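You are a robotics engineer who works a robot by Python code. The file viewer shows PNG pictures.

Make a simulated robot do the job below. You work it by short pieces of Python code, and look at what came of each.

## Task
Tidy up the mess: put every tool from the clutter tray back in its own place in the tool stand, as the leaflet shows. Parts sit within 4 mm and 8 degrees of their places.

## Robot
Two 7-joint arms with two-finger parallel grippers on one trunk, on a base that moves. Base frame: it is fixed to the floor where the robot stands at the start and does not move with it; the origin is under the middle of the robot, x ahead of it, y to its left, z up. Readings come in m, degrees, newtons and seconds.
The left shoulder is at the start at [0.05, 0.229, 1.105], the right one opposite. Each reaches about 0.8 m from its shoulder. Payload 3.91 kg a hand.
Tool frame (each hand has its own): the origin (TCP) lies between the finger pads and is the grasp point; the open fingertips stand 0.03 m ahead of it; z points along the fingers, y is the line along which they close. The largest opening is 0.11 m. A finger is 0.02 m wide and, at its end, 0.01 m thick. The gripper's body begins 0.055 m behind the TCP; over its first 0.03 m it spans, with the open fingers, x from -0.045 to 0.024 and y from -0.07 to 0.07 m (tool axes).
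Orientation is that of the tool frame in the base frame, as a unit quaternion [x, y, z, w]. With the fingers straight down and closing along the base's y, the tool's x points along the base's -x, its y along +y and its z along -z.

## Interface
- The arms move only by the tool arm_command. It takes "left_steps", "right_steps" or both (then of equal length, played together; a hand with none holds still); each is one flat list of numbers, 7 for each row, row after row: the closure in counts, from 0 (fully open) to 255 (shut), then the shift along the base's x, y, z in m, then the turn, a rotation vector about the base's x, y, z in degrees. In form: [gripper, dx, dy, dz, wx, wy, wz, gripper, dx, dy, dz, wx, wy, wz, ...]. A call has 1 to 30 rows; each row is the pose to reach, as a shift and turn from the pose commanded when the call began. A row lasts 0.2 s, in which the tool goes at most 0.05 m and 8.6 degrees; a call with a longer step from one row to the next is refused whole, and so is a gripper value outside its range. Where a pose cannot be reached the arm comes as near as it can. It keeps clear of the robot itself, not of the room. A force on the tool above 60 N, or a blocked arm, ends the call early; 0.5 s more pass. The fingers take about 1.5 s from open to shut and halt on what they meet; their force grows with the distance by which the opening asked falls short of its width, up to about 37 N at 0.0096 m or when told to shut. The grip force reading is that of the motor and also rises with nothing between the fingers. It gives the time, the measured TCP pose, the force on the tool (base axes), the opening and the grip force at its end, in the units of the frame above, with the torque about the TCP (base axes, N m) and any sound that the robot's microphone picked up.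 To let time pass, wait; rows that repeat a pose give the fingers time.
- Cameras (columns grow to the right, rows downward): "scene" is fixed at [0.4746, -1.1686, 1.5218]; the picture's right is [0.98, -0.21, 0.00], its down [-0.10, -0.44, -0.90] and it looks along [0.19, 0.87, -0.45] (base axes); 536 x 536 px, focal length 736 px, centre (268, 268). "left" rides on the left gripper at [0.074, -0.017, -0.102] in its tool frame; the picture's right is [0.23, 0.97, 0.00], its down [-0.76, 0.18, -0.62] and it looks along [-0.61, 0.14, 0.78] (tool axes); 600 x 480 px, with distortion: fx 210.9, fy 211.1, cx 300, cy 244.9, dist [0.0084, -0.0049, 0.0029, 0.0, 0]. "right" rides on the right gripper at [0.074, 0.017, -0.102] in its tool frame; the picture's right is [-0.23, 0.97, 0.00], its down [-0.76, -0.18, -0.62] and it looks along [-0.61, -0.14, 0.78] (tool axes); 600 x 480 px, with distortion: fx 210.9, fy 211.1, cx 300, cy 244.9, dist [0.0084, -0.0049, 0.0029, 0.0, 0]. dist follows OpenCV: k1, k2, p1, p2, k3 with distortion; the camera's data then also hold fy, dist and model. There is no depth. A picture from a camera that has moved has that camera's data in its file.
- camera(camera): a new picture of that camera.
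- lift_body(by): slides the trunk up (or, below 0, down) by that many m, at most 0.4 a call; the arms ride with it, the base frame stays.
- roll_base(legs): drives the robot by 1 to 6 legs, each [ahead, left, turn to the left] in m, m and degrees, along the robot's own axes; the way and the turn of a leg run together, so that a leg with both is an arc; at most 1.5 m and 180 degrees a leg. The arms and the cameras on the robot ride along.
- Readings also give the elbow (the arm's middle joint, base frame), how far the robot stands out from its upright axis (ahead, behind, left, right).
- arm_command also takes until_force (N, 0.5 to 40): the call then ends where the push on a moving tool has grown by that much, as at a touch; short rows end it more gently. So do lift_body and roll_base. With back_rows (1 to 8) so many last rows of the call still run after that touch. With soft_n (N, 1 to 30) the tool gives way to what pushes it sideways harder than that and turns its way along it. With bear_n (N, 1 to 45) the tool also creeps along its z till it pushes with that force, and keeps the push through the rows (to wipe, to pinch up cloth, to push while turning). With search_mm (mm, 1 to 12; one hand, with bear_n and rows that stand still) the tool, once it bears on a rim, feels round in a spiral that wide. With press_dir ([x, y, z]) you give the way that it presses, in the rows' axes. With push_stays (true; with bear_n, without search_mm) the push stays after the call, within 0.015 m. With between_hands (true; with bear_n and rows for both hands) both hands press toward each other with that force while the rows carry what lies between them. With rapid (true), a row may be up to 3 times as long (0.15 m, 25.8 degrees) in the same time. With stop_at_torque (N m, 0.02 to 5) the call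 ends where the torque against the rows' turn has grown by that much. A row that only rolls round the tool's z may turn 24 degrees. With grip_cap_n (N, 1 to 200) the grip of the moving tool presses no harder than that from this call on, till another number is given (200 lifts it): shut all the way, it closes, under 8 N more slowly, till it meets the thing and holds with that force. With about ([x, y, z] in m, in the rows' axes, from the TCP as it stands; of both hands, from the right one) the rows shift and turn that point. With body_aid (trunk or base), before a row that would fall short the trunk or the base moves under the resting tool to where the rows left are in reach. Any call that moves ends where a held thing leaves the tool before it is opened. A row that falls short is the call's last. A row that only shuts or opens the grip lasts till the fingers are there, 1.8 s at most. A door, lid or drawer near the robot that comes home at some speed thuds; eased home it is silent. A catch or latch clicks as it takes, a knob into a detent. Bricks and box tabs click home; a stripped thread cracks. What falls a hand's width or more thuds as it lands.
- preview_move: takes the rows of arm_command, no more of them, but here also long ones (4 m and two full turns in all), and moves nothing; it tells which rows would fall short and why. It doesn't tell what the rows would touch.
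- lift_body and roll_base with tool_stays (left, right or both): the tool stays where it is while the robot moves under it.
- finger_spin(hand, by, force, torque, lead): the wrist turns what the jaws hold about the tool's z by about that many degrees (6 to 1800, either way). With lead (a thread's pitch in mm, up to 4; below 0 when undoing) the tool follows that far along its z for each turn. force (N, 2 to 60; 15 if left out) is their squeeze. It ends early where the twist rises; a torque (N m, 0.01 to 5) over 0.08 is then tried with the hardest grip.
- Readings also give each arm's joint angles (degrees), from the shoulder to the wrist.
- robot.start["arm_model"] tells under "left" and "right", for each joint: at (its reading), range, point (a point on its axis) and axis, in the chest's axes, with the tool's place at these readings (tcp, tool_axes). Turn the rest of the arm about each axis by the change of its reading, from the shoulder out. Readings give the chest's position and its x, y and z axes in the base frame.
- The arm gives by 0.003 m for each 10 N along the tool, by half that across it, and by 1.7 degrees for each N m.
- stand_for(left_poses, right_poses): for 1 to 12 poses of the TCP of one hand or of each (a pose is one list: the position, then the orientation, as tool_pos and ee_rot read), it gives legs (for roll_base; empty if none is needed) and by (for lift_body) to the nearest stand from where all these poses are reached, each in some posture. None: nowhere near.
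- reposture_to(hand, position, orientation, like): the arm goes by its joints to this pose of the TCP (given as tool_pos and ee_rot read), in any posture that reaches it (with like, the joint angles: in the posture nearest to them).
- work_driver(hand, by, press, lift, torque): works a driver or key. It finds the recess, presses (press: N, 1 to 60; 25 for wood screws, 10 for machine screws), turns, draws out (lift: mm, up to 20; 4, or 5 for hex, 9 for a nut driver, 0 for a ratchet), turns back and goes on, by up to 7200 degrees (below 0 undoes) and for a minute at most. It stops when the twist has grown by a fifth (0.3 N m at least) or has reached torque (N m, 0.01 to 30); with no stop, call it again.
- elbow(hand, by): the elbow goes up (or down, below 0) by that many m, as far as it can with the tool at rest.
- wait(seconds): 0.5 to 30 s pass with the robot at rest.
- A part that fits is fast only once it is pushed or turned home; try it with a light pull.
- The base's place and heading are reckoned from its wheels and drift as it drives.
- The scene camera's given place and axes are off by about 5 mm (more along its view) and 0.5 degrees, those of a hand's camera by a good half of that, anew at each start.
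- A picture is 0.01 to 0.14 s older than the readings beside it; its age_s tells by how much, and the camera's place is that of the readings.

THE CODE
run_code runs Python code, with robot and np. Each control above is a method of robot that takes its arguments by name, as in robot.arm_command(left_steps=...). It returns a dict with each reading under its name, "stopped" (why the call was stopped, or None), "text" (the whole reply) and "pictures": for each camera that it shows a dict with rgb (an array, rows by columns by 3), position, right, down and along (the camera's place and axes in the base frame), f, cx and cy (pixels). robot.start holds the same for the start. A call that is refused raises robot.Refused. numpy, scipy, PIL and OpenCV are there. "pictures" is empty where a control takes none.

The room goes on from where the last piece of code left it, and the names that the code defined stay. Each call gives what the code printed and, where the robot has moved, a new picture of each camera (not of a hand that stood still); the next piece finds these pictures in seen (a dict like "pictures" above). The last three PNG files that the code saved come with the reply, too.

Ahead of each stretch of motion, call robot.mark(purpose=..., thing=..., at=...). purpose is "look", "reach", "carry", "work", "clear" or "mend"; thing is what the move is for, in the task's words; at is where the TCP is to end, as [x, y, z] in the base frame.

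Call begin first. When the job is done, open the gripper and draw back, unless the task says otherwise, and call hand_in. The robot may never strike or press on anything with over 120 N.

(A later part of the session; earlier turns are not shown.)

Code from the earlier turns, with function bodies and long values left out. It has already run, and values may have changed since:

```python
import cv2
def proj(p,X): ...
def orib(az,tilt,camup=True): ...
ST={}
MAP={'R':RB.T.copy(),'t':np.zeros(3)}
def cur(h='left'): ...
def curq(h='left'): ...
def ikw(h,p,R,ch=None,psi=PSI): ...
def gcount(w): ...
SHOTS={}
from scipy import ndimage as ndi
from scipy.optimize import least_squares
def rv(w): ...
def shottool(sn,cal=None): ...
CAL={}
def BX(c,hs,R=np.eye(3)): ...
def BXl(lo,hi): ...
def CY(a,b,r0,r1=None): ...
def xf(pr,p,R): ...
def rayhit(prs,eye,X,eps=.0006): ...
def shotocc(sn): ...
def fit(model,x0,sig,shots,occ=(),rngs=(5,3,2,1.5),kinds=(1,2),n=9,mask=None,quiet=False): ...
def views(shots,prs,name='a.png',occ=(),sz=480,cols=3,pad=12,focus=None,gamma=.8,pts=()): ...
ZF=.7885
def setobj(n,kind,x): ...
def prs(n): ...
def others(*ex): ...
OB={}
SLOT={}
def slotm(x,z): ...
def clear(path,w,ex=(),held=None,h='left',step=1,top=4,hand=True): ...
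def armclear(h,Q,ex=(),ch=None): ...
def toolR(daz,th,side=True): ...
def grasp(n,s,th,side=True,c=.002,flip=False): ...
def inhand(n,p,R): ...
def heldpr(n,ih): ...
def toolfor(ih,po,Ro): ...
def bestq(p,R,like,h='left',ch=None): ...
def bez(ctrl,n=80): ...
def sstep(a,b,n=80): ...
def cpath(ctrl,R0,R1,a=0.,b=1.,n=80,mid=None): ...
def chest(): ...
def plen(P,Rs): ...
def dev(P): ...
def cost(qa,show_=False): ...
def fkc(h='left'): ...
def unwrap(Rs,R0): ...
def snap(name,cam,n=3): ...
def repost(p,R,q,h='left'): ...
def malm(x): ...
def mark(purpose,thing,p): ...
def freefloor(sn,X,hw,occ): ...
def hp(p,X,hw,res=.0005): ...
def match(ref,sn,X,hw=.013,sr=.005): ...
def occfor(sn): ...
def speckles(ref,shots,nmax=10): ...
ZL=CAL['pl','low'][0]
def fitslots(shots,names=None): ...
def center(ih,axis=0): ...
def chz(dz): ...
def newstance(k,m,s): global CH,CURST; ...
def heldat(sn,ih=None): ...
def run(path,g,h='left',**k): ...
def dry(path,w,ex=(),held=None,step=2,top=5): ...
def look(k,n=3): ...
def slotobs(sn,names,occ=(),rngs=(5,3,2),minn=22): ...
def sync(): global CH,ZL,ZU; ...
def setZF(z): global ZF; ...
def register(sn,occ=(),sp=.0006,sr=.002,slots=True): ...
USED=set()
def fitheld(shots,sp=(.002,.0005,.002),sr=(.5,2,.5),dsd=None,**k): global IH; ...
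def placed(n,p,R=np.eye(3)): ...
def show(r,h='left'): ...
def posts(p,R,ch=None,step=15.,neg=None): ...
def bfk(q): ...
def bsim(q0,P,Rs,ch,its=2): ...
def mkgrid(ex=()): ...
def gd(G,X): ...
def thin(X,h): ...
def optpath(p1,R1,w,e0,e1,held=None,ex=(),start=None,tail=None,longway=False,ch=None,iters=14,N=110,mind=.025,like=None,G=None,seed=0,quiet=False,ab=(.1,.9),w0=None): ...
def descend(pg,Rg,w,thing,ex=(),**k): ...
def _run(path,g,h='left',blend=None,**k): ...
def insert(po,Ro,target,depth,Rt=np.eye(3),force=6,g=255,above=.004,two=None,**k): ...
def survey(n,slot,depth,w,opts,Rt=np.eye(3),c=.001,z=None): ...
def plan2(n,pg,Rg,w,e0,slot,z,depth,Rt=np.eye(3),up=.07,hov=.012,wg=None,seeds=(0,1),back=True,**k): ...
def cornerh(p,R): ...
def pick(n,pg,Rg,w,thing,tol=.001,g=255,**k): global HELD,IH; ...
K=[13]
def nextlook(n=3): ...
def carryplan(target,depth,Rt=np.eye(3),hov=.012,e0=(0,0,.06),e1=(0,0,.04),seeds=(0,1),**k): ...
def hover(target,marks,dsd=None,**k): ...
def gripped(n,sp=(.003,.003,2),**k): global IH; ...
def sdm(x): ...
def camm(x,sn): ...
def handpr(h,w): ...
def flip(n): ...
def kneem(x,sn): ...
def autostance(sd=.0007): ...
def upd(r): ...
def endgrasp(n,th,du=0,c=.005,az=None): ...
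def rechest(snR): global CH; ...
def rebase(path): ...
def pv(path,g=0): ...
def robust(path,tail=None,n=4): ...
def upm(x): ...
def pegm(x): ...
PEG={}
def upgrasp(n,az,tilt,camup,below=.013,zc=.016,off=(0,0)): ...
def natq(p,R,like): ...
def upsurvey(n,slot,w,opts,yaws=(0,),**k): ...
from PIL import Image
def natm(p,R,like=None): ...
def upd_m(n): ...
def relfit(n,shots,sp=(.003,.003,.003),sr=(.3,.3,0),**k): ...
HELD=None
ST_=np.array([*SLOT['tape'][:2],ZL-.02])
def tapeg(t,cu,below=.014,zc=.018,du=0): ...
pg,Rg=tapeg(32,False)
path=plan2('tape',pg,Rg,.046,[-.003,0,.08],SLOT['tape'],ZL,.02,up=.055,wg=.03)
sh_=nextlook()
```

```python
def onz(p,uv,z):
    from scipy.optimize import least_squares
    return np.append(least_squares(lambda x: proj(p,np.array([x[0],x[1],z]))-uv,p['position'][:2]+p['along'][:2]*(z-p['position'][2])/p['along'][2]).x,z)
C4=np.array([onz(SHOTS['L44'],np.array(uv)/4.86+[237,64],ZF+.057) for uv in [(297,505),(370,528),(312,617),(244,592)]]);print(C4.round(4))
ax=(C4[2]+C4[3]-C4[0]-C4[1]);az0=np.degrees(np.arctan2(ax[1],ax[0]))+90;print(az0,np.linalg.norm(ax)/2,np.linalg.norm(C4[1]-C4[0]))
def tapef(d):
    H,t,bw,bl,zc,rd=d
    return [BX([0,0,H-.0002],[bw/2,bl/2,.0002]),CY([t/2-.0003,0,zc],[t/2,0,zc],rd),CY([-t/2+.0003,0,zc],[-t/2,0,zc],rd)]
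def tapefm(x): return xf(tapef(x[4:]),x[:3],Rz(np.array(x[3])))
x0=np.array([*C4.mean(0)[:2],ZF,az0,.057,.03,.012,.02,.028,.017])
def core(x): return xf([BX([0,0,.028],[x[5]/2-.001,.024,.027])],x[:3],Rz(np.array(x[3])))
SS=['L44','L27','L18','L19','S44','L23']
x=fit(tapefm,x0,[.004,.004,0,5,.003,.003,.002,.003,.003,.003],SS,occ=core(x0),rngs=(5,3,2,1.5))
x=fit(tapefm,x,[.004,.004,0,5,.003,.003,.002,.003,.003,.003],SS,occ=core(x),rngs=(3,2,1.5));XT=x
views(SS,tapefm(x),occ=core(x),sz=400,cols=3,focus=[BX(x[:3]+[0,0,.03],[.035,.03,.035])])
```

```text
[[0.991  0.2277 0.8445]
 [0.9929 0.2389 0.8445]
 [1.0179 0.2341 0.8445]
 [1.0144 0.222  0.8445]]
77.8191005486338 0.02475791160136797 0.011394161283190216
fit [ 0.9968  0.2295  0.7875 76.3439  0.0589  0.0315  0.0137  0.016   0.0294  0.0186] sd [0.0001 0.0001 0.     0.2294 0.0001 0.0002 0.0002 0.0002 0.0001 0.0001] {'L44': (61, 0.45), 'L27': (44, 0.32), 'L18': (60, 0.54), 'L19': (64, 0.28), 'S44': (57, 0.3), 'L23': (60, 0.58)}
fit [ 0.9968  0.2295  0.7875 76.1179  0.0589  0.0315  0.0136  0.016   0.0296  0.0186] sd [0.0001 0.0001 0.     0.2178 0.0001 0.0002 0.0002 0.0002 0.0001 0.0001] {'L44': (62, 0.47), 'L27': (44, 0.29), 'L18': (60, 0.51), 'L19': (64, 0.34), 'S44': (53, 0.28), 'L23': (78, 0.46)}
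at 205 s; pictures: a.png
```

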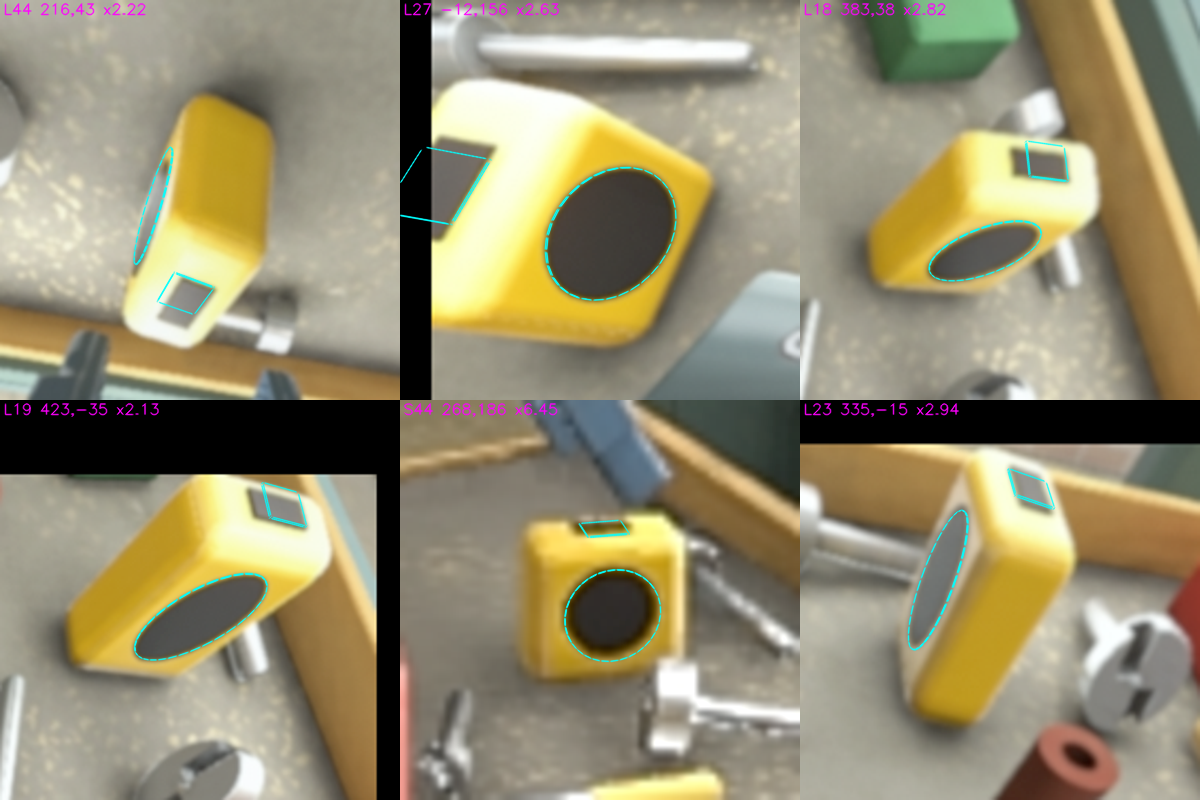

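```python
x0=XT.copy();x0[4]=.058;x0[6]=.012;x0[7]=.023;x0[:2]=[.9985,.2295]
x=fit(tapefm,x0,[.004,.004,0,5,.003,.003,.002,.003,.003,.003],SS,occ=core(x0),rngs=(4,3,2,1.5));XT=x
def rbox(H,w,t,r):
    o=[];a,b,c=t/2-r,w/2-r,H/2-r
    for s1 in (-1,1):
        for s2 in (-1,1): o+=[CY([s1*a,s2*b,r],[s1*a,s2*b,H-r],r),CY([s1*a,-b,H/2+s2*c],[s1*a,b,H/2+s2*c],r),CY([-a,s1*b,H/2+s2*c],[a,s1*b,H/2+s2*c],r)]
    return o
def hullpts(p,x,d):
    H,w,t,r=d;C_=np.array([[a*(t/2-r),b*(w/2-r),H/2+c*(H/2-r)] for a in(-1,1) for b in(-1,1) for c in(-1,1)])
    rg=np.random.default_rng(0).normal(size=(400,3));rg/=np.linalg.norm(rg,axis=1)[:,None]
    X=(C_[:,None]+r*rg).reshape(-1,3)@x[1].T+x[0];return cv2.convexHull(proj(p,X).astype(np.float32))[:,0]
T_=[]
for sn in SS:
    p=SHOTS[sn];h=hullpts(p,(x[:3],Rz(np.array(x[3]))),(.057,.057,.030,.005));c=h.mean(0);s=400/(np.ptp(h,axis=0).max()*1.3)
    M=np.array([[s,0,200-(c[0]-.5)*s],[0,s,200-(c[1]-.5)*s]]);im=cv2.warpAffine(p['rgb'],M,(400,400),flags=cv2.INTER_CUBIC)
    cv2.polylines(im,[((h-c)*s+200).round().astype(np.int32)],True,(0,255,255),1,cv2.LINE_AA);T_.append(im)
Image.fromarray(np.vstack([np.hstack(T_[:3]),np.hstack(T_[3:])])).save('b.png')
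views(SS,tapefm(x),occ=core(x),sz=400,cols=3,focus=[BX(x[:3]+[0,0,.03],[.035,.03,.035])])
```

```text
fit [ 0.996   0.2295  0.7875 76.5672  0.0575  0.0322  0.0111  0.0247  0.03    0.0184] sd [0.0001 0.0001 0.     0.2198 0.0001 0.0002 0.0001 0.0002 0.0001 0.0001] {'L44': (23, 0.74), 'L27': (53, 0.37), 'L18': (80, 0.31), 'L19': (80, 0.38), 'S44': (53, 0.55), 'L23': (66, 0.81)}
at 205 s; pictures: b.png, a.png
```

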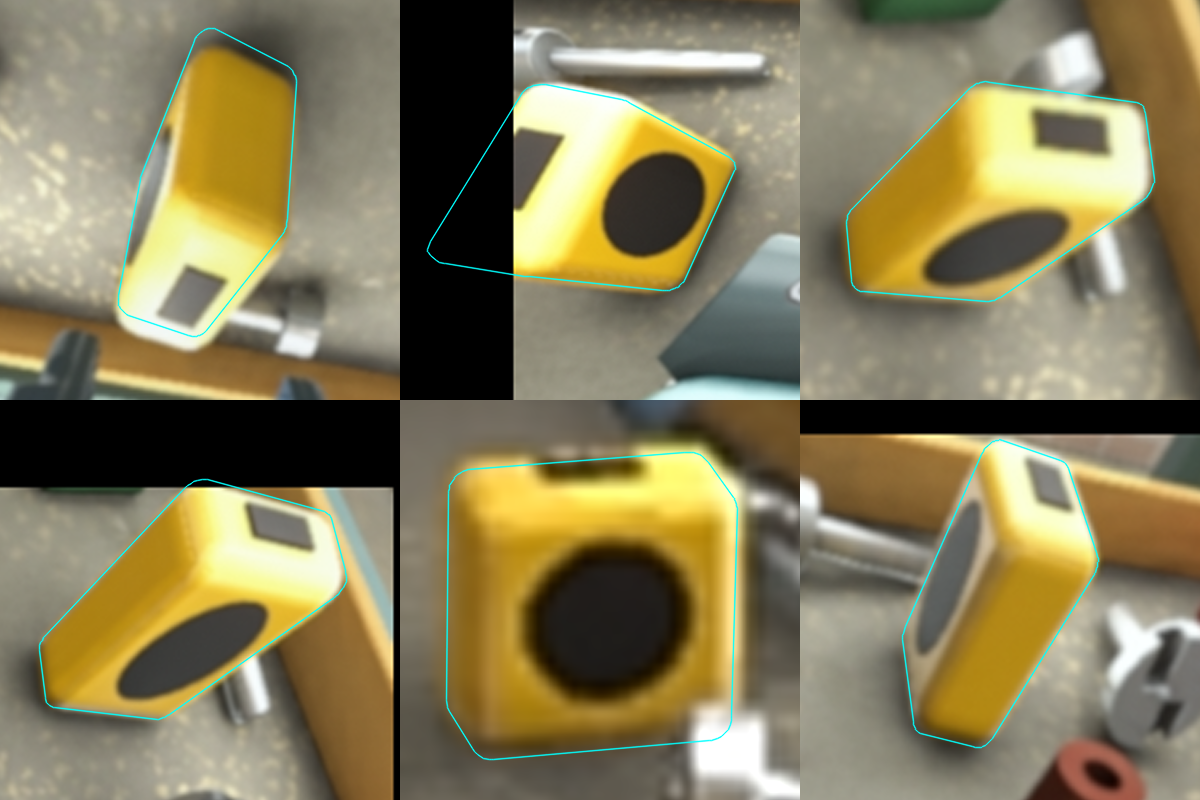

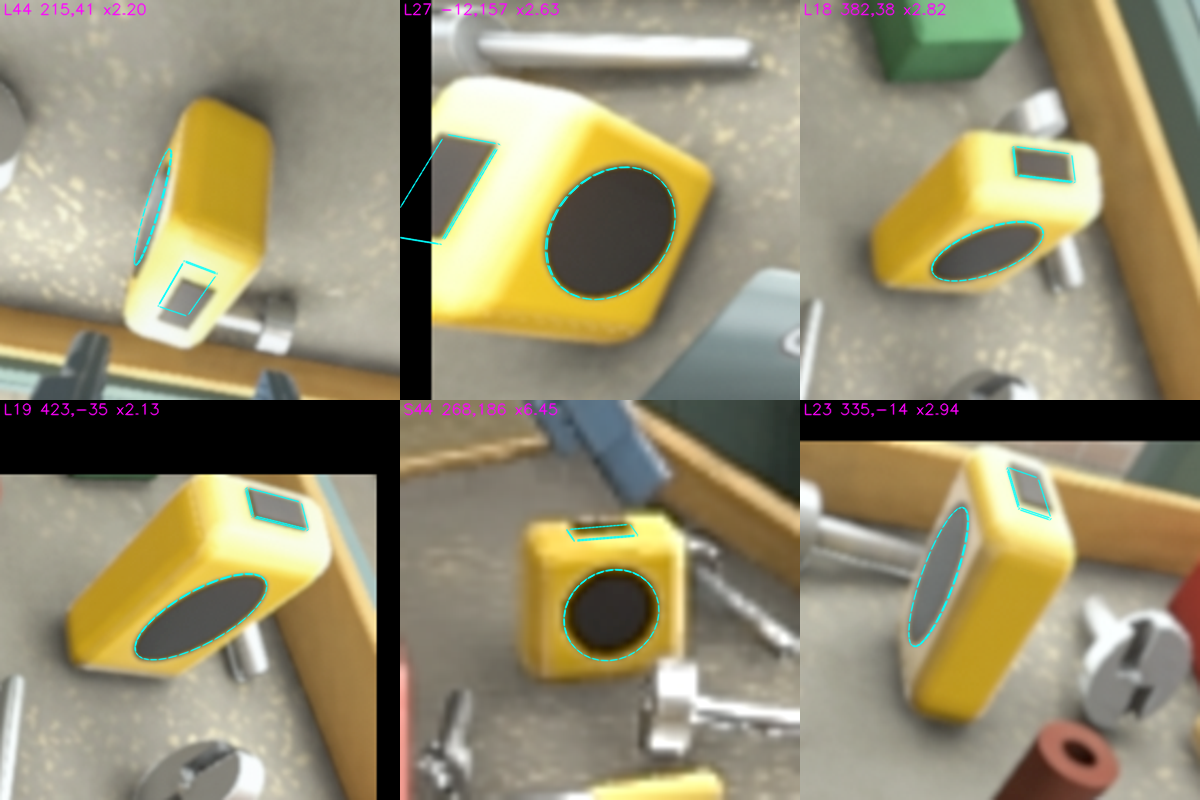

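```python
def pixray(p,uv):
    Km=np.array([[p['f'],0,p['cx']],[0,p.get('fy') or p['f'],p['cy']],[0,0,1.]]);dist=np.array(p.get('dist') if p.get('dist') is not None else np.zeros(5),float)
    n_=cv2.undistortPoints(np.asarray(uv,float).reshape(-1,1,2),Km,dist)[:,0]
    for it in range(3):
        D=n_[:,:1]*p['right']+n_[:,1:]*p['down']+p['along'];n_=n_+(uv-proj(p,p['position']+D*.3))/p['f']
    D=n_[:,:1]*p['right']+n_[:,1:]*p['down']+p['along'];return D/np.linalg.norm(D,axis=1)[:,None]
def raybox(eye,D,po,Ro,d):
    H,w,t,r=d;c=po+Ro[:,2]*H/2;hs=np.array([t/2,w/2,H/2])-r;tc=D@(c-eye);lo=tc-.06;hi=tc+.06
    def f(tt): q=np.abs((eye+tt[:,None]*D-c)@Ro)-hs;return np.linalg.norm(np.maximum(q,0),axis=1)+np.minimum(q.max(1),0)
    for it in range(36): a=lo+(hi-lo)*.382;b=lo+(hi-lo)*.618;k=f(a)<f(b);hi=np.where(k,b,hi);lo=np.where(k,lo,a)
    return f((lo+hi)/2)-r,(lo+hi)/2
def rbedges(sn,po,Ro,d,rg,occ,N=90):
    p=SHOTS[sn];h=hullpts(p,(po,Ro),d).astype(float);h=np.vstack([h,h[:1]]);s=np.concatenate([[0],np.cumsum(np.linalg.norm(np.diff(h,axis=0),axis=1))]);ss=np.linspace(0,s[-1],N,endpoint=False)
    at=lambda s_: np.stack([np.interp(s_%s[-1],s,h[:,k]) for k in (0,1)],1);uv=at(ss);tt=at(ss+.7)-at(ss-.7);nn=np.stack([tt[:,1],-tt[:,0]],1);nn/=np.linalg.norm(nn,axis=1)[:,None]
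    Hh,Ww=p['rgb'].shape[:2];ok=(uv>rg+3).all(1)&(uv[:,0]<Ww-rg-3)&(uv[:,1]<Hh-rg-3);uv=uv[ok];nn=nn[ok]
    D=pixray(p,uv);X=p['position']+D*raybox(p['position'],D,po,Ro,d)[1][:,None];ok=~rayhit(list(occ)+shotocc(sn),p['position'],X,eps=-.001);uv=uv[ok];nn=nn[ok]
    s=np.arange(-rg-2,rg+2.01,.25);G=(uv[:,None]+s[None,:,None]*nn[:,None]-.5).astype(np.float32);prof=cv2.remap(p['rgb'].astype(np.float32),G[...,0],G[...,1],cv2.INTER_CUBIC)
    g=np.linalg.norm(ndi.gaussian_filter1d(prof,2.,axis=1,order=1),axis=2)*4;pk=np.zeros_like(g,bool);pk[:,1:-1]=(g[:,1:-1]>=g[:,2:])&(g[:,1:-1]>g[:,:-2]);pk&=np.abs(s)<=rg
    sc=np.where(pk,g*np.exp(-.5*(s/(rg*.8))**2),0);j=np.clip(sc.argmax(1),1,len(s)-2);r_=np.arange(len(uv));dd=s[j]+.125*(g[r_,j-1]-g[r_,j+1])/(g[r_,j-1]-2*g[r_,j]+g[r_,j+1]-1e-9);good=sc[r_,j]>5
    return (uv+dd[:,None]*nn)[good],np.minimum(g[r_,j]/25,1)[good]
def rbfit(model,x0,sig,shots,occ=(),rngs=(6,4,2.5,1.5),name='a.png',sz=450):
    x0=np.array(x0,float);sig=np.array(sig,float);fr=np.where(sig>0)[0];y=np.zeros(len(fr))
    def X(y): x=x0.copy();x[fr]+=y*sig[fr];return x
    for rg in rngs:
        E={sn:rbedges(sn,*model(X(y),sn),rg,occ) for sn in shots};D={sn:pixray(SHOTS[sn],E[sn][0]) for sn in shots}
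        def res(y,raw=False):
            o=[]
            for sn in shots: e,t=raybox(SHOTS[sn]['position'],D[sn],*model(X(y),sn));o.append(e/t*SHOTS[sn]['f']*(1 if raw else E[sn][1]/.5))
            return o if raw else np.concatenate(o+[y])
        s=least_squares(res,y,loss='cauchy',f_scale=max(1.,rg*.6),diff_step=None,max_nfev=12,x_scale=1.,jac=lambda y: np.stack([(res(y+1e-3*e)-res(y-1e-3*e))/2e-3 for e in np.eye(len(y))],1));y=s.x
    sd=np.zeros(len(x0));sd[fr]=np.sqrt(np.diag(np.linalg.pinv(s.jac.T@s.jac)))*sig[fr];x=X(y)
    print('rb',x.round(4),'sd',sd.round(4),{sn:(len(a),round(float(np.median(np.abs(a))),2)) for sn,a in zip(shots,res(y,True))})
    T_=[]
    for sn in shots:
        p=SHOTS[sn];po,Ro,d=model(x,sn);h=hullpts(p,(po,Ro),d);c=(h.min(0)+h.max(0))/2;s_=sz/(np.ptp(h,axis=0).max()*1.5)
        im=cv2.warpAffine(p['rgb'],np.array([[s_,0,sz/2-(c[0]-.5)*s_],[0,s_,sz/2-(c[1]-.5)*s_]]),(sz,sz),flags=cv2.INTER_CUBIC)
        cv2.polylines(im,[((h-c)*s_+sz/2).round().astype(np.int32)],True,(0,255,255),1,cv2.LINE_AA)
        for a in E[sn][0]: cv2.circle(im,tuple(int(b) for b in ((a-c)*s_+sz/2).round()),2,(255,0,255),-1)
        T_.append(im)
    while len(T_)%min(3,len(T_)): T_.append(np.zeros((sz,sz,3),np.uint8))
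    Image.fromarray(np.vstack([np.hstack(T_[i:i+3]) for i in range(0,len(T_),3)])).save(name);return x
SS=['L44','L27','L18','L19','L23','S44']
def m1(x,sn):
    i=SS.index(sn);return np.array([x[0],x[1],ZF])+x[7+3*i:10+3*i],Rz(np.array(x[2])),x[3:7]
x0=np.concatenate([[.996,.2295,76.5,.058,.057,.030,.005],[.003,0,.003],np.zeros(15)])
xr=rbfit(m1,x0,[.002,.002,3,.002,.002,.002,.002]+[.003]*3+[.0012]*12+[.0007]*3,SS)
```

```text
rb [ 0.9959  0.2284 77.5291  0.0571  0.0595  0.0315  0.0081 -0.0003  0.0014  0.0065 -0.0002 -0.001   0.0025 -0.0016 -0.0003  0.0009 -0.0005 -0.      0.0001
  0.0032  0.0003  0.0011  0.0006  0.      0.0033] sd [0.0009 0.0008 0.2515 0.0005 0.0004 0.0003 0.0005 0.0009 0.0008 0.0007 0.0009 0.001  0.0011 0.0013 0.0008 0.001  0.001  0.0008 0.0006 0.0014 0.0011 0.0007
 0.001  0.0007 0.0007] {'L44': (89, 0.33), 'L27': (45, 0.09), 'L18': (90, 0.18), 'L19': (81, 0.17), 'L23': (79, 0.17), 'S44': (90, 0.27)}
at 205 s; pictures: a.png
```

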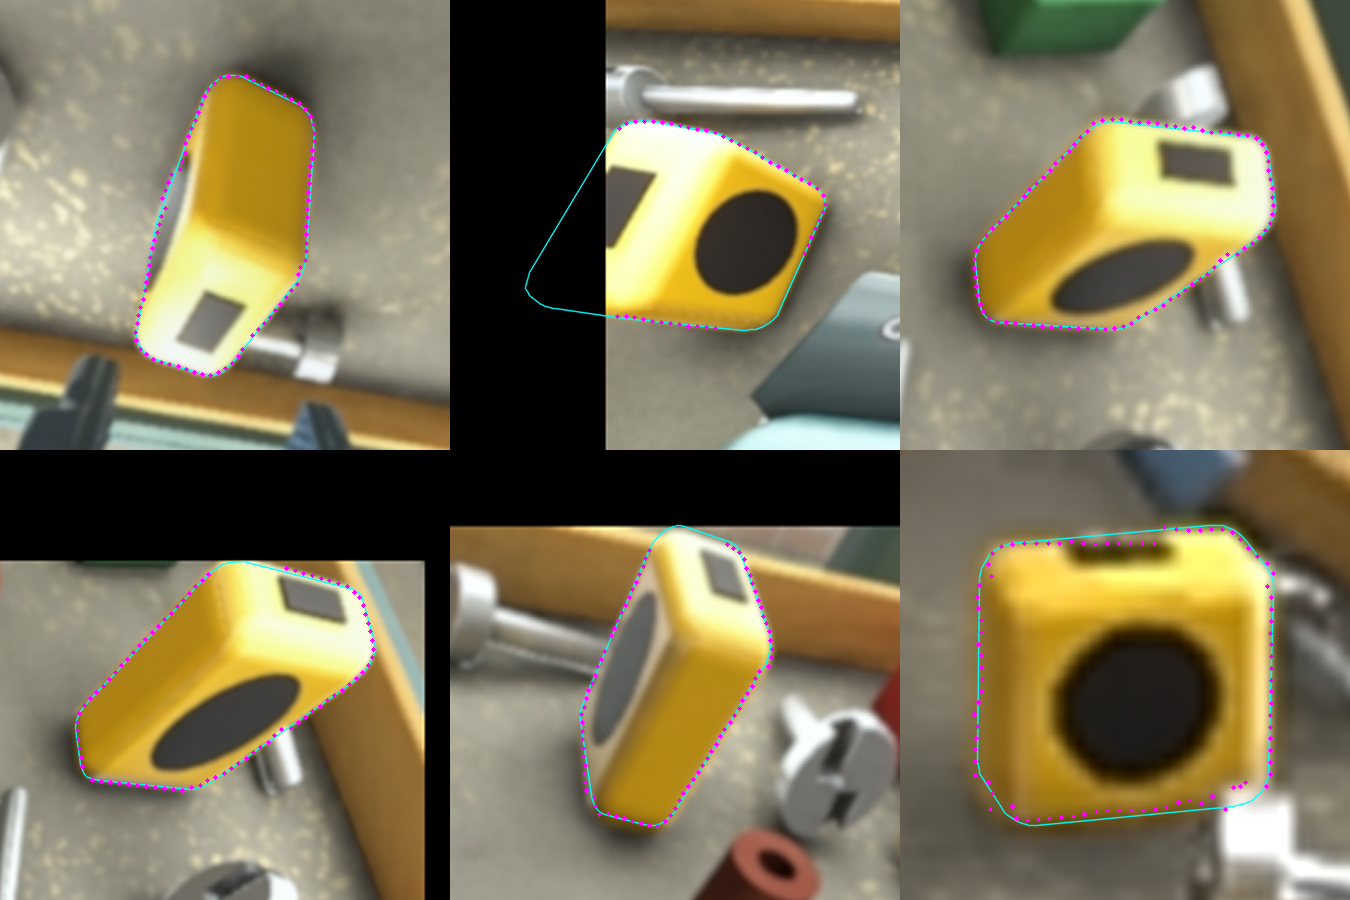

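```python
setobj('tape','tape',[.9975,.2298,77.5,.058,.058,.0305]);OB['tape']['p'][2]+=.004
pg,Rg=tapeg(32,False)
pick('tape',pg,Rg,.047,'tape measure',tol=.003)
K[0]+=1;sn='L%d'%K[0];snap(sn,'left',4);IH=center(inhand('tape',*shottool(sn)));print('read-fk',((cur()[0]-fkc()[0])*1e3).round(1))
TD=np.array([.058,.058,.0305,.008]);piv=np.array([0,0,.022])
def rbheld(shots,sp=(.003,.0005,.003),sr=(.4,1.5,.4),dsd=(0,0,0,0),**k):
    global IH,TD
    tp,tR=shottool(shots[0]);ih0=IH
    def ihx(x): Q=rv(np.radians(x[3:6]));return piv+Q@(ih0[0]-piv)+x[:3],Q@ih0[1]
    def m(x,sn): a,b=ihx(x);return tp+tR@a,tR@b,x[6:]
    x=rbfit(m,np.concatenate([np.zeros(6),TD]),list(sp)+list(sr)+list(dsd),shots,occ=others(HELD),**k);IH=ihx(x);TD=x[6:];po,Ro,_=m(x,0)
    print('end',po.round(4),'axis',Ro[:,2].round(3),'yaw',np.degrees(np.arctan2(Ro[1,0],Ro[0,0])).round(1));return po,Ro
po,Ro=rbheld([sn],sz=700)
```

```text
[(7.6, 'tape', 32, (10, -24, 30)), (30.9, 'b35', 76, (10, -34, 30)), (52.2, 'b20', 76, (-10, 34, 30)), (64.8, 'b25', 76, (10, -24, 3))]

  err mm [-1.2 -0.3 -0.8] deg [ 0.17 -0.05  0.5 ] cmd-fk [ 2.  -0.2  0.9] trunk 0.218
  corner above floor 31.7 F [ 0.  -0.3  0. ]
t 207.1  | p [0.9875 0.2331 0.8471] F [-1.6 -0.   0.2] T [-0.01  0.01  0.02] open 0.0316 gf 37.0 q [ 84.  99. -99.  51. 104. -47.  -7.] elb [0.59 0.27 1.06]
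  corner above floor 31.7
read-fk [ 0.7  1.1 -2.8]
rb [ 0.0014 -0.0004 -0.0042  0.2028  6.0425 -1.2579  0.058   0.058   0.0305  0.008 ] sd [0.0001 0.0002 0.0004 0.3644 0.8198 0.4313 0.     0.     0.     0.    ] {'L45': (77, 0.21)}
end [0.9899 0.2305 0.7946] axis [ 0.106 -0.008  0.994] yaw 79.1
at 207 s; pictures: scene, left, a.png
```

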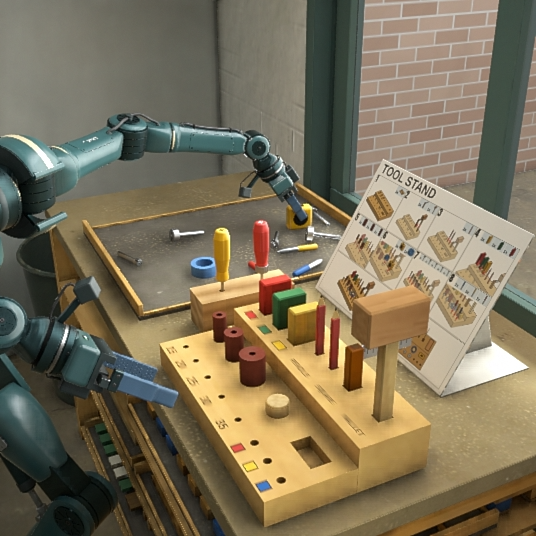

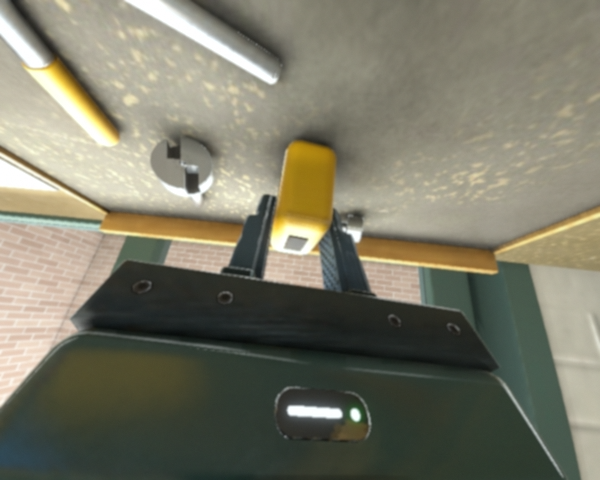

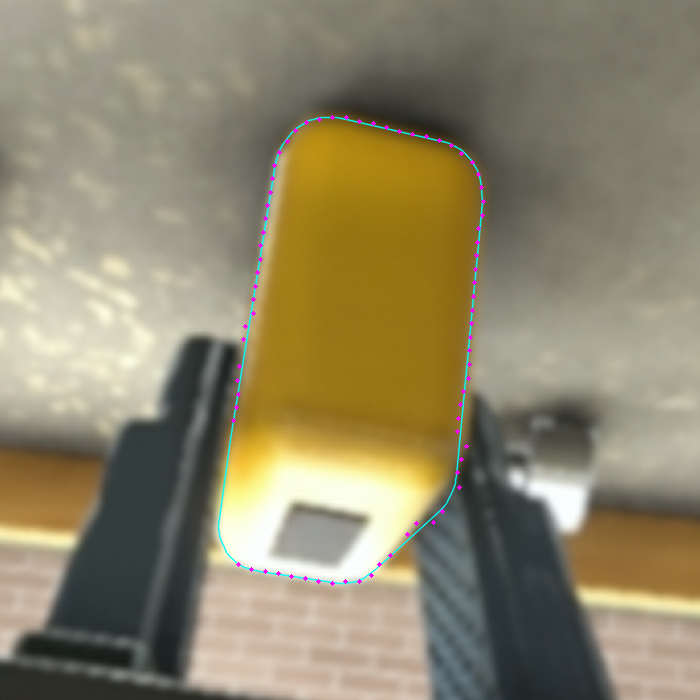

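```python
IH=center(inhand('tape',*shottool(sn)));TD=np.array([.058,.059,.032,.008])
po,Ro=rbheld([sn],sr=(.2,.3,.3),dsd=(.001,.001,.0004,.001),sz=700);print(IH[0],TD)
Rs_=[s for s in SHOTS if s[0]=='R' and s[1:].isdigit() and int(s[1:])>=33 and ('sh',s) in CAL]
views(['R43','S44','L38'],slotm(SLOT['tape'],ZL),name='b.png',sz=500)
```

```text
rb [ 0.0013 -0.0002 -0.0007  0.0966 -0.0275 -0.3     0.0584  0.0588  0.0321  0.0088] sd [0.0006 0.0002 0.0015 0.2476 0.3005 0.4655 0.0008 0.001  0.0003 0.0006] {'L45': (71, 0.28)}
end [0.996  0.2298 0.7914] axis [0.    0.003 1.   ] yaw 78.3
[ 0.0229 -0.0004  0.0547] [0.0584 0.0588 0.0321 0.0088]
at 207 s; pictures: a.png, b.png
```

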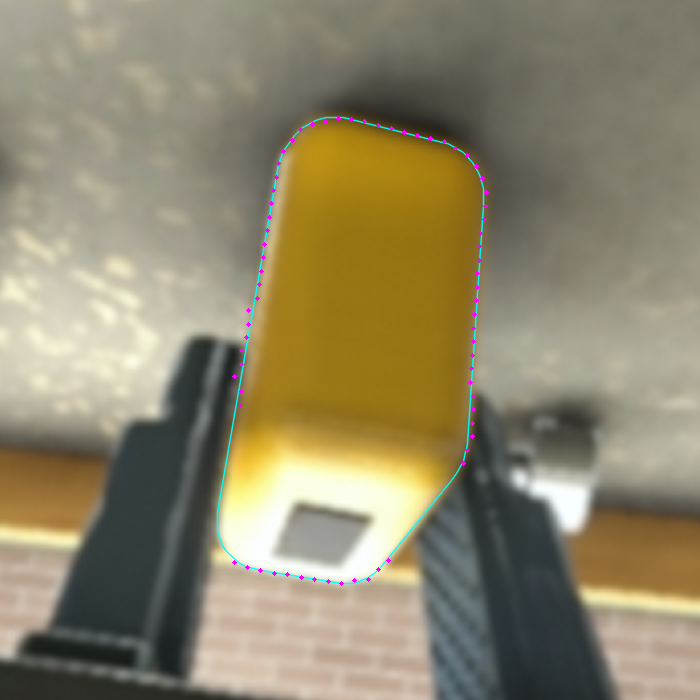

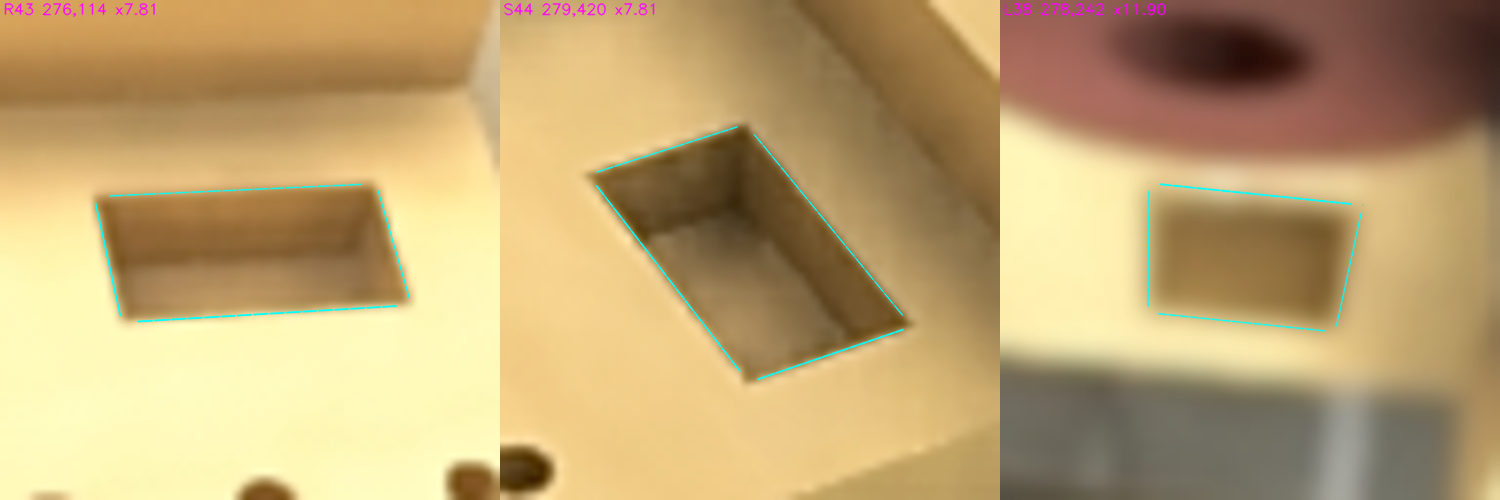

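```python
OB['tape']['d']=TD[:3].copy()
x=fit(lambda x: slotm(SLOT['tape'],ZL-x[0]),[.019],[.004],['R43','S44'],occ=[BXl([.55,-.6,ZL-.03],[SLOT['tape'][0]-.0168,-.5,ZL]),BXl([.55,-.62,ZL-.03],[.64,SLOT['tape'][1]-.031,ZL])],rngs=(4,2,1.5))
tgt=np.array([*SLOT['tape'][:2],ZL]);Rt=np.eye(3)
path,ok=carryplan(tgt,.02,hov=.014,e0=(-.005,0,.06),e1=(-.005,.005,.05))
print(ok,path[0][::10].round(3).tolist())
```

```text
fit [0.02] sd [0.0003] {'R43': (11, 0.06), 'S44': (14, 0.16)}
cost 28.6 rows 24 endq [ 80.  18. -78.  54.  77. -60.   0.] margin [ 74.  41.  48.  46.  60.  30. 146.] mid clear 31 arm 24 ikerr 1.7 zmax 1.06
cost 28.5 rows 24 endq [ 81.  18. -79.  54.  77. -60.   0.] margin [ 75.  41.  48.  46.  60.  33. 151.] mid clear 31 arm 24 ikerr 1.6 zmax 1.06
[(22.0, 'mallet', 114, (-22, 60, -55)), (24.1, 'stand', 117, (-2, -16, 70)), (26.5, 'b25', 0, (48, -17, 39)), (29.2, 'b35', 12, (4, -16, 66))]
every row is in reach
True [[0.987, 0.232, 0.85], [0.972, 0.208, 0.897], [0.943, 0.148, 0.927], [0.907, 0.069, 0.953], [0.868, -0.014, 0.985], [0.827, -0.095, 1.018], [0.782, -0.172, 1.045], [0.732, -0.243, 1.059], [0.684, -0.313, 1.057], [0.644, -0.384, 1.035], [0.618, -0.457, 0.995], [0.605, -0.514, 0.944]]
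at 207 s; pictures: scene
```

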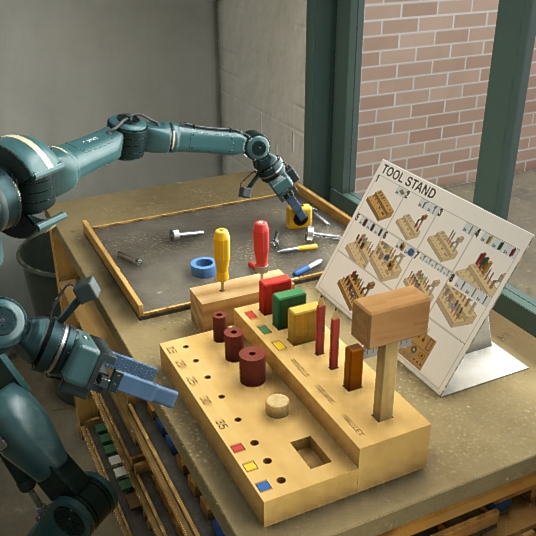

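```python
mark('carry','tape measure',path[0][-1]-[0,0,.034])
run(path,255);print('read-fk',((cur()[0]-fkc()[0])*1e3).round(1))
sh_=nextlook();register(sh_[1],heldat(sh_[0]));register(sh_[0],heldat(sh_[0]),sp=.001,sr=.002)
po,Ro=rbheld(sh_,sp=(.002,.001,.002),sr=(.5,1,.5),sz=500);print('off',((po-tgt)*1e3).round(1))
views(sh_,slotm(SLOT['tape'],ZL),occ=heldat(sh_[0]),name='b.png',sz=500,pad=25)
```

```text
t 212.4  | p [ 0.5999 -0.5339  0.8946] F [-0.2  0.  -2.3] T [-0.01  0.02 -0.02] open 0.0316 gf 36.8 q [ 85.  19. -81.  56.  80. -62.   3.] elb [ 0.59 -0.14  1.04]
  err mm [-2.4  2.3 -0.1] deg [ 0.26 -0.32  0.74] cmd-fk [ 2.4 -2.3  0.1] trunk 0.218
read-fk [-1.7  0.8 -1.7]
  R46 10 marks, rms 0.10 corr [ 0.1 -0.3 -2.2 -1.6  0.7 -1. ]
  L46 5 marks, rms 0.23 corr [-0.3  0.7 -3.2  1.2 -0.6  0.2]
rb [ 0.0002  0.0009  0.0012 -0.2882 -0.7162 -0.3028  0.0584  0.0588  0.0321  0.0088] sd [0.0001 0.0001 0.0002 0.2917 0.5419 0.3222 0.     0.     0.     0.    ] {'L46': (70, 0.36), 'R46': (81, 0.18), 'S46': (70, 0.31)}
end [ 0.6026 -0.5442  0.8334] axis [-0.008  0.007  1.   ] yaw 1.2
off [-1.3  2.4  9.5]
at 212 s; pictures: scene, left, a.png, b.png
```

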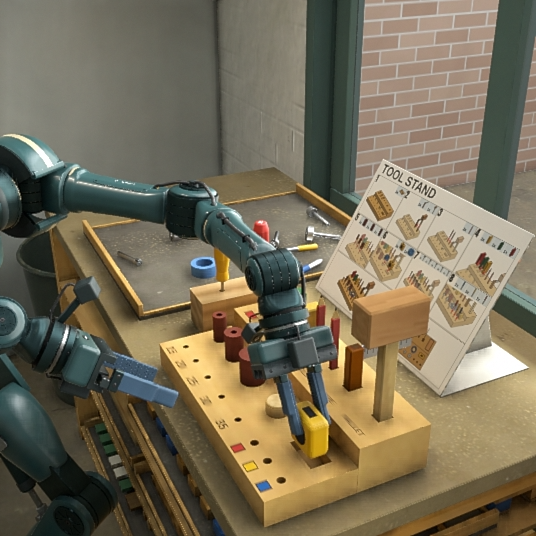

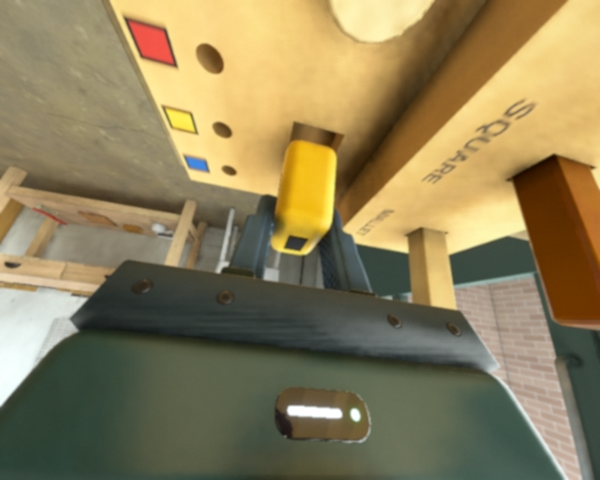

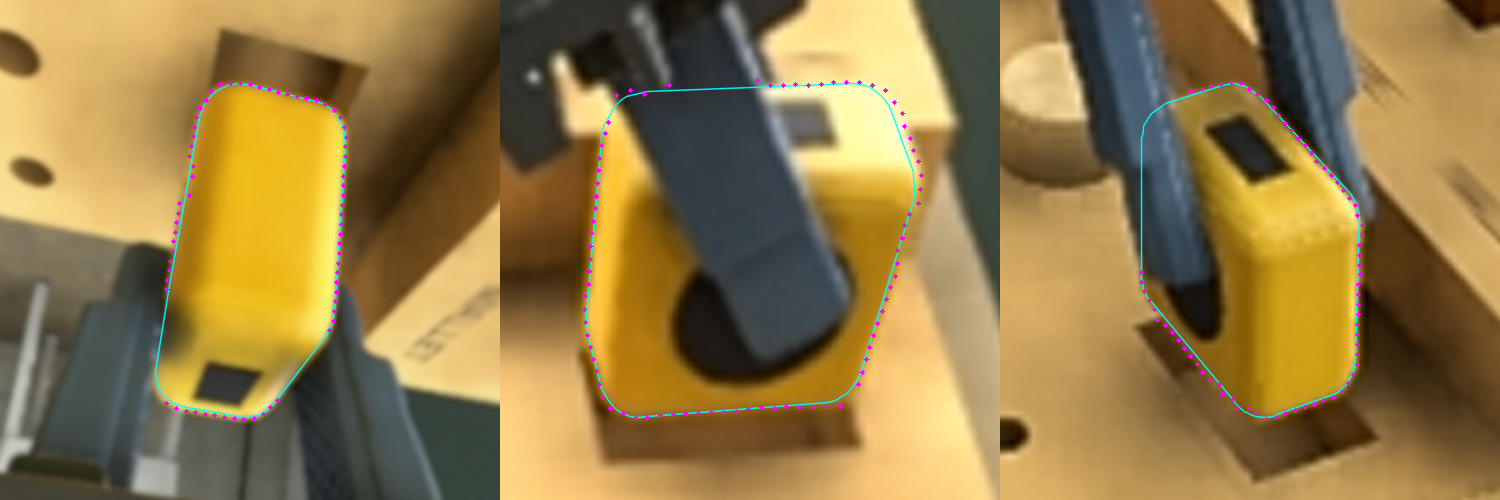

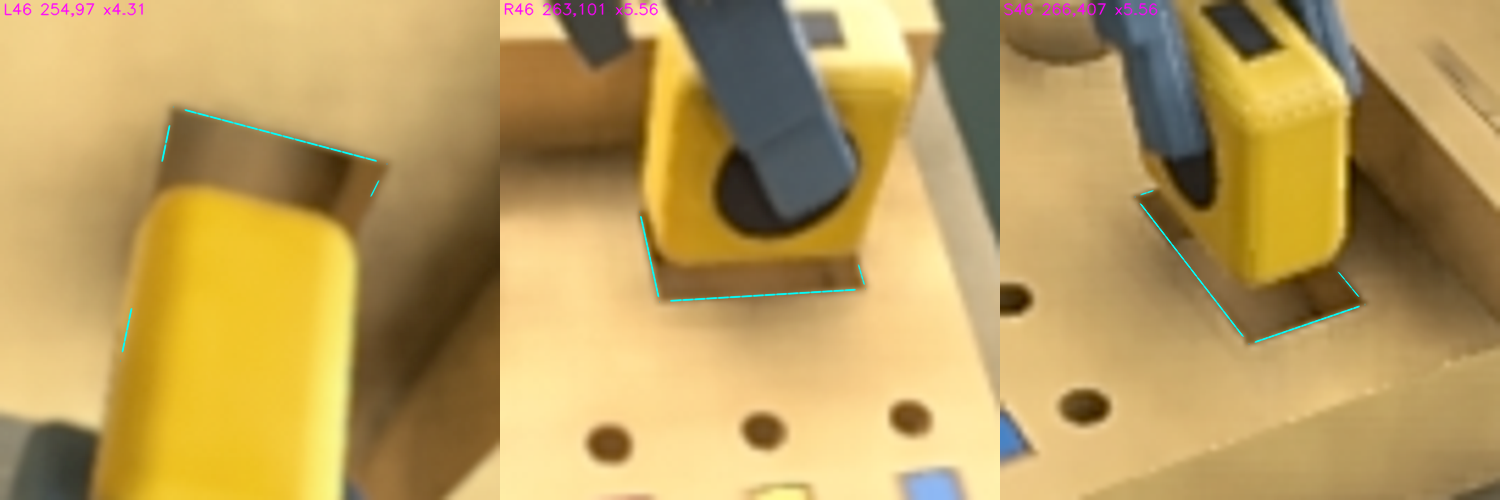

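```python
tgt=np.array([.6036,SLOT['tape'][1],ZL])
e=insert(po,Ro,tgt,.021,force=8,two=False,above=.001)
print((MAP['R']@ST['left_force']).round(1))
sh_=nextlook();register(sh_[1],heldat(sh_[0]));register(sh_[0],heldat(sh_[0]),sp=.001,sr=.002,slots=False)
po,Ro=rbheld(sh_,sp=(.002,.001,.002),sr=(.5,1,.5),sz=500);print('off',((po-tgt)*1e3).round(1))
```

```text
t 214.2  | p [ 0.6035 -0.5365  0.8637] F [-2.7  2.   2.2] T [-0.    0.03  0.03] open 0.0316 gf 37.2 q [ 82.  17. -80.  53.  80. -60.   0.] elb [ 0.59 -0.14  1.02]
  err mm [ 0.8 -0.1 -0.2] deg [-0.18  0.17  0.32] cmd-fk [ 1.6 -2.2  0.3] trunk 0.218
  end rel. to rim [  0.7  -0.3 -21.2]
[-2.7  2.   2.2]
  R47 10 marks, rms 0.10 corr [-0.1 -0.  -2.  -0.4  1.1 -0.7]
  L47 3 marks, rms 0.22 corr [ 0.2  1.1 -2.3  0.2 -0.8 -0.3]
rb [-0.0007 -0.0004 -0.0005  0.1646  0.4185  0.153   0.0584  0.0588  0.0321  0.0088] sd [0.0002 0.0001 0.0002 0.4061 0.6351 0.273  0.     0.     0.     0.    ] {'L47': (49, 0.48), 'R47': (80, 0.35), 'S47': (49, 0.31)}
end [ 0.6044 -0.5465  0.8044] axis [ 0.004 -0.003  1.   ] yaw 0.1
off [  0.8   0.  -19.5]
at 214 s; pictures: scene, left, a.png
```

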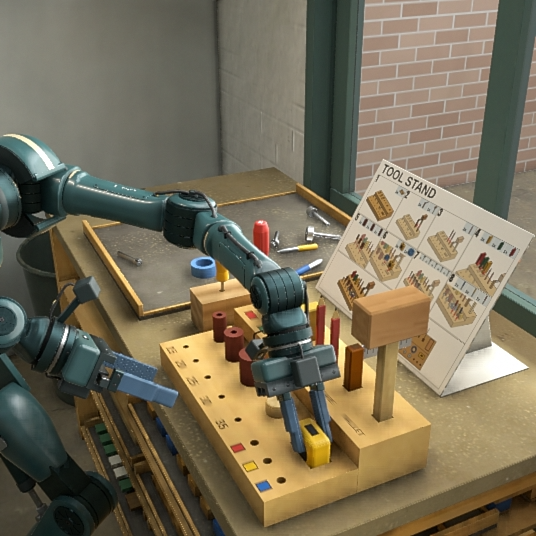

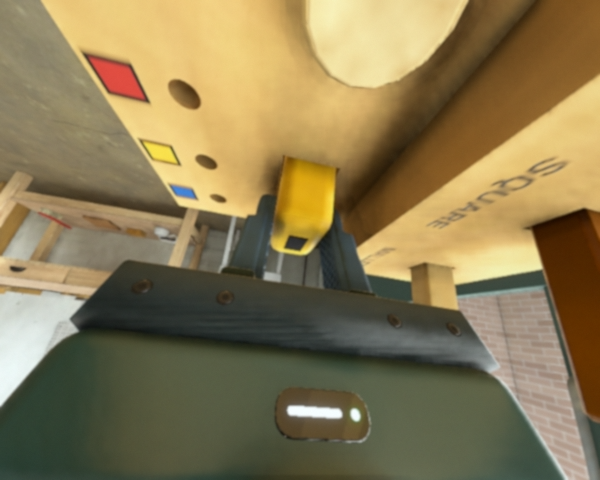

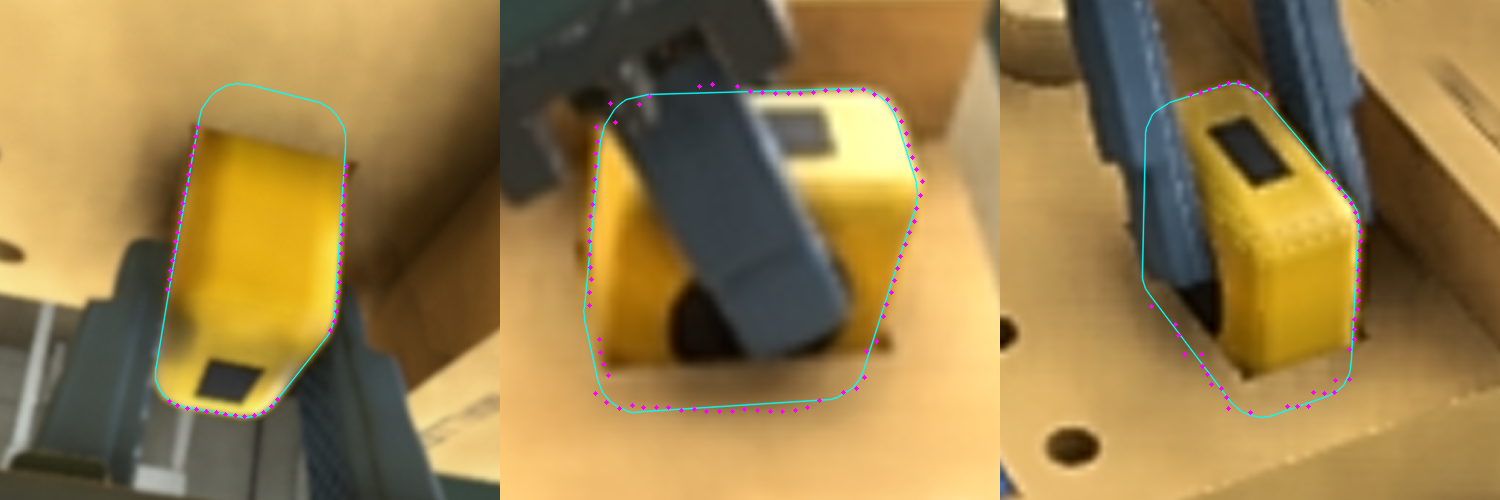

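```python
placed('tape',[.6038,-.5465,ZL-.02]);USED.add('tape');HELD=None
upsurvey('roll',[*PEG['roll'][:2],ZL],.07,[(-90,0,False),(-90,10,False),(-110,10,False),(-120,15,False),(-140,15,False),(-60,10,False),(-40,10,False)],yaws=(20,50,80,100),below=.008,zc=.021)
```

```text
roll -90 0 False m20 (106.5, 'rim') [ 75 118 -91 118  90 -74 -35]  | yaw 20 m18 (-0.1, 'stand') [ 86  16 -84  52  84 -91  20] | yaw 50 m18 (6.5, 'stand') [ 86  16 -84  52  84 -91  50] | yaw 80 m18 (6.9, 'stand') [ 86  16 -84  52  84 -91  80] | yaw 100 m18 (6.9, 'stand') [ 86  16 -84  52  84 -91 100]
roll -90 10 False m22 (105.1, 'rim') [ 78 123 -95 117  97 -66 -44]  | yaw 20 m24 (0.2, 'stand') [ 85  24 -84  67  79 -83  28] | yaw 50 m23 (5.3, 'stand') [ 85  22 -84  66  75 -87  59] | yaw 80 m18 (5.3, 'stand') [ 85  18 -84  61  74 -91  88] | yaw 100 m19 (5.3, 'stand') [ 86  15 -84  56  74 -94 106]
roll -110 10 False m24 (90.5, 'rim') [ 77 121 -94 114 100 -69 -65]  | yaw 20 m25 (-2.2, 'stand') [ 85  25 -84  66  83 -82   6] | yaw 50 m25 (1.4, 'stand') [ 85  24 -84  67  78 -84  39] | yaw 80 m21 (5.3, 'stand') [ 85  21 -84  65  75 -88  69] | yaw 100 m18 (5.3, 'stand') [ 85  18 -84  61  74 -91  88]
roll -120 15 False m24 (83.7, 'rim') [ 78 121 -95 110 106 -71 -81]  | yaw 20 m30 (-3.5, 'stand') [ 84  29 -83  70  85 -77  -4] | yaw 50 m30 (0.7, 'stand') [ 84  28 -84  74  76 -79  31] | yaw 80 m24 (4.6, 'stand') [ 84  24 -84  72  70 -85  63] | yaw 100 m20 (4.6, 'stand') [ 84  20 -84  68  69 -90  82]
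roll -140 15 False m23 (74.5, 'rim') [ 77 117 -94 107 107 -76 -99]  | yaw 20 m29 (-3.5, 'stand') [ 82  27 -79  64  88 -80 -29] | yaw 50 m30 (-2.6, 'stand') [ 84  29 -83  72  82 -77   8] | yaw 80 m29 (2.1, 'stand') [ 84  27 -84  74  74 -81  43] | yaw 100 m24 (4.6, 'stand') [ 84  24 -84  72  70 -85  63]
roll -60 10 False m19 (84.2, 'rim') [ 72 125 -92 121  92 -60  -9]  | yaw 20 m23 (5.3, 'stand') [ 85  22 -84  66  75 -87  59] | yaw 50 m18 (5.3, 'stand') [ 85  18 -84  61  74 -91  88] | yaw 80 m17 (5.3, 'stand') [ 86  13 -84  53  75 -95 114] | yaw 100 m15 (5.3, 'stand') [ 88  10 -88  46  80 -96 131]
roll -40 10 False m19 (74.8, 'rim') [ 71 125 -92 124  87 -60  15]  | yaw 20 m20 (5.3, 'stand') [ 85  19 -84  63  74 -90  79] | yaw 50 m19 (5.3, 'stand') [ 86  15 -84  56  74 -94 106] | yaw 80 m15 (5.3, 'stand') [ 88  10 -88  46  80 -96 131] | yaw 100 m-1 (1.4, 'stand') None
at 214 s; pictures: none, as the robot has not moved
```

```python
pg,Rg=upgrasp('roll',-88,10,False,below=.006,zc=.021);Rt=Rz(np.array(58.))
path=plan2('roll',pg,Rg,.076,[-.008,.01,.06],PEG['roll'],ZL+.021,.021,Rt=Rt,up=.05,wg=.058)
print(path[0][::10].round(3).tolist());print(clear((path[0][:30],path[1][:30]),.042,step=1))
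```

```text
cost 21.5 rows 19 endq [  93.  125. -101.  117.   91.  -75.  -41.] margin [ 72.  22.  46.  20.  57.  16. 131.] mid clear 43 arm 21 ikerr 0.7 zmax 1.04
cost 21.3 rows 19 endq [  93.  125. -101.  117.   91.  -75.  -41.] margin [ 71.  22.  46.  20.  58.  17. 131.] mid clear 38 arm 21 ikerr 0.9 zmax 1.03
[(-4.1, 'stand', 0, (10, 48, 10)), (20.1, 'tape', 6, (10, 38, 30)), (29.2, 'sd', 81, (10, 38, 30)), (36.0, 'square', 0, (24, 60, -89))]
every row is in reach
cost 22.9 rows 19 endq [ 85.  21. -84.  65.  75. -88.  69.] margin [ 71.  22.  46.  25.  63.  13. 102.] mid clear 37 arm 27 ikerr 0.8 zmax 1.06
[[0.604, -0.538, 0.866], [0.602, -0.509, 0.915], [0.608, -0.454, 0.946], [0.616, -0.388, 0.969], [0.624, -0.327, 0.989], [0.63, -0.269, 1.007], [0.635, -0.212, 1.023], [0.638, -0.154, 1.033], [0.643, -0.093, 1.032], [0.655, -0.028, 1.011], [0.673, 0.038, 0.967], [0.69, 0.089, 0.916]]
[(2.7, 'tape', 5, (10, 21, 30)), (7.9, 'stand', 0, (10, 36, 3)), (36.0, 'square', 0, (24, 60, -89)), (37.9, 'mallet', 5, (-22, 60, -82))]
at 214 s; pictures: scene
```

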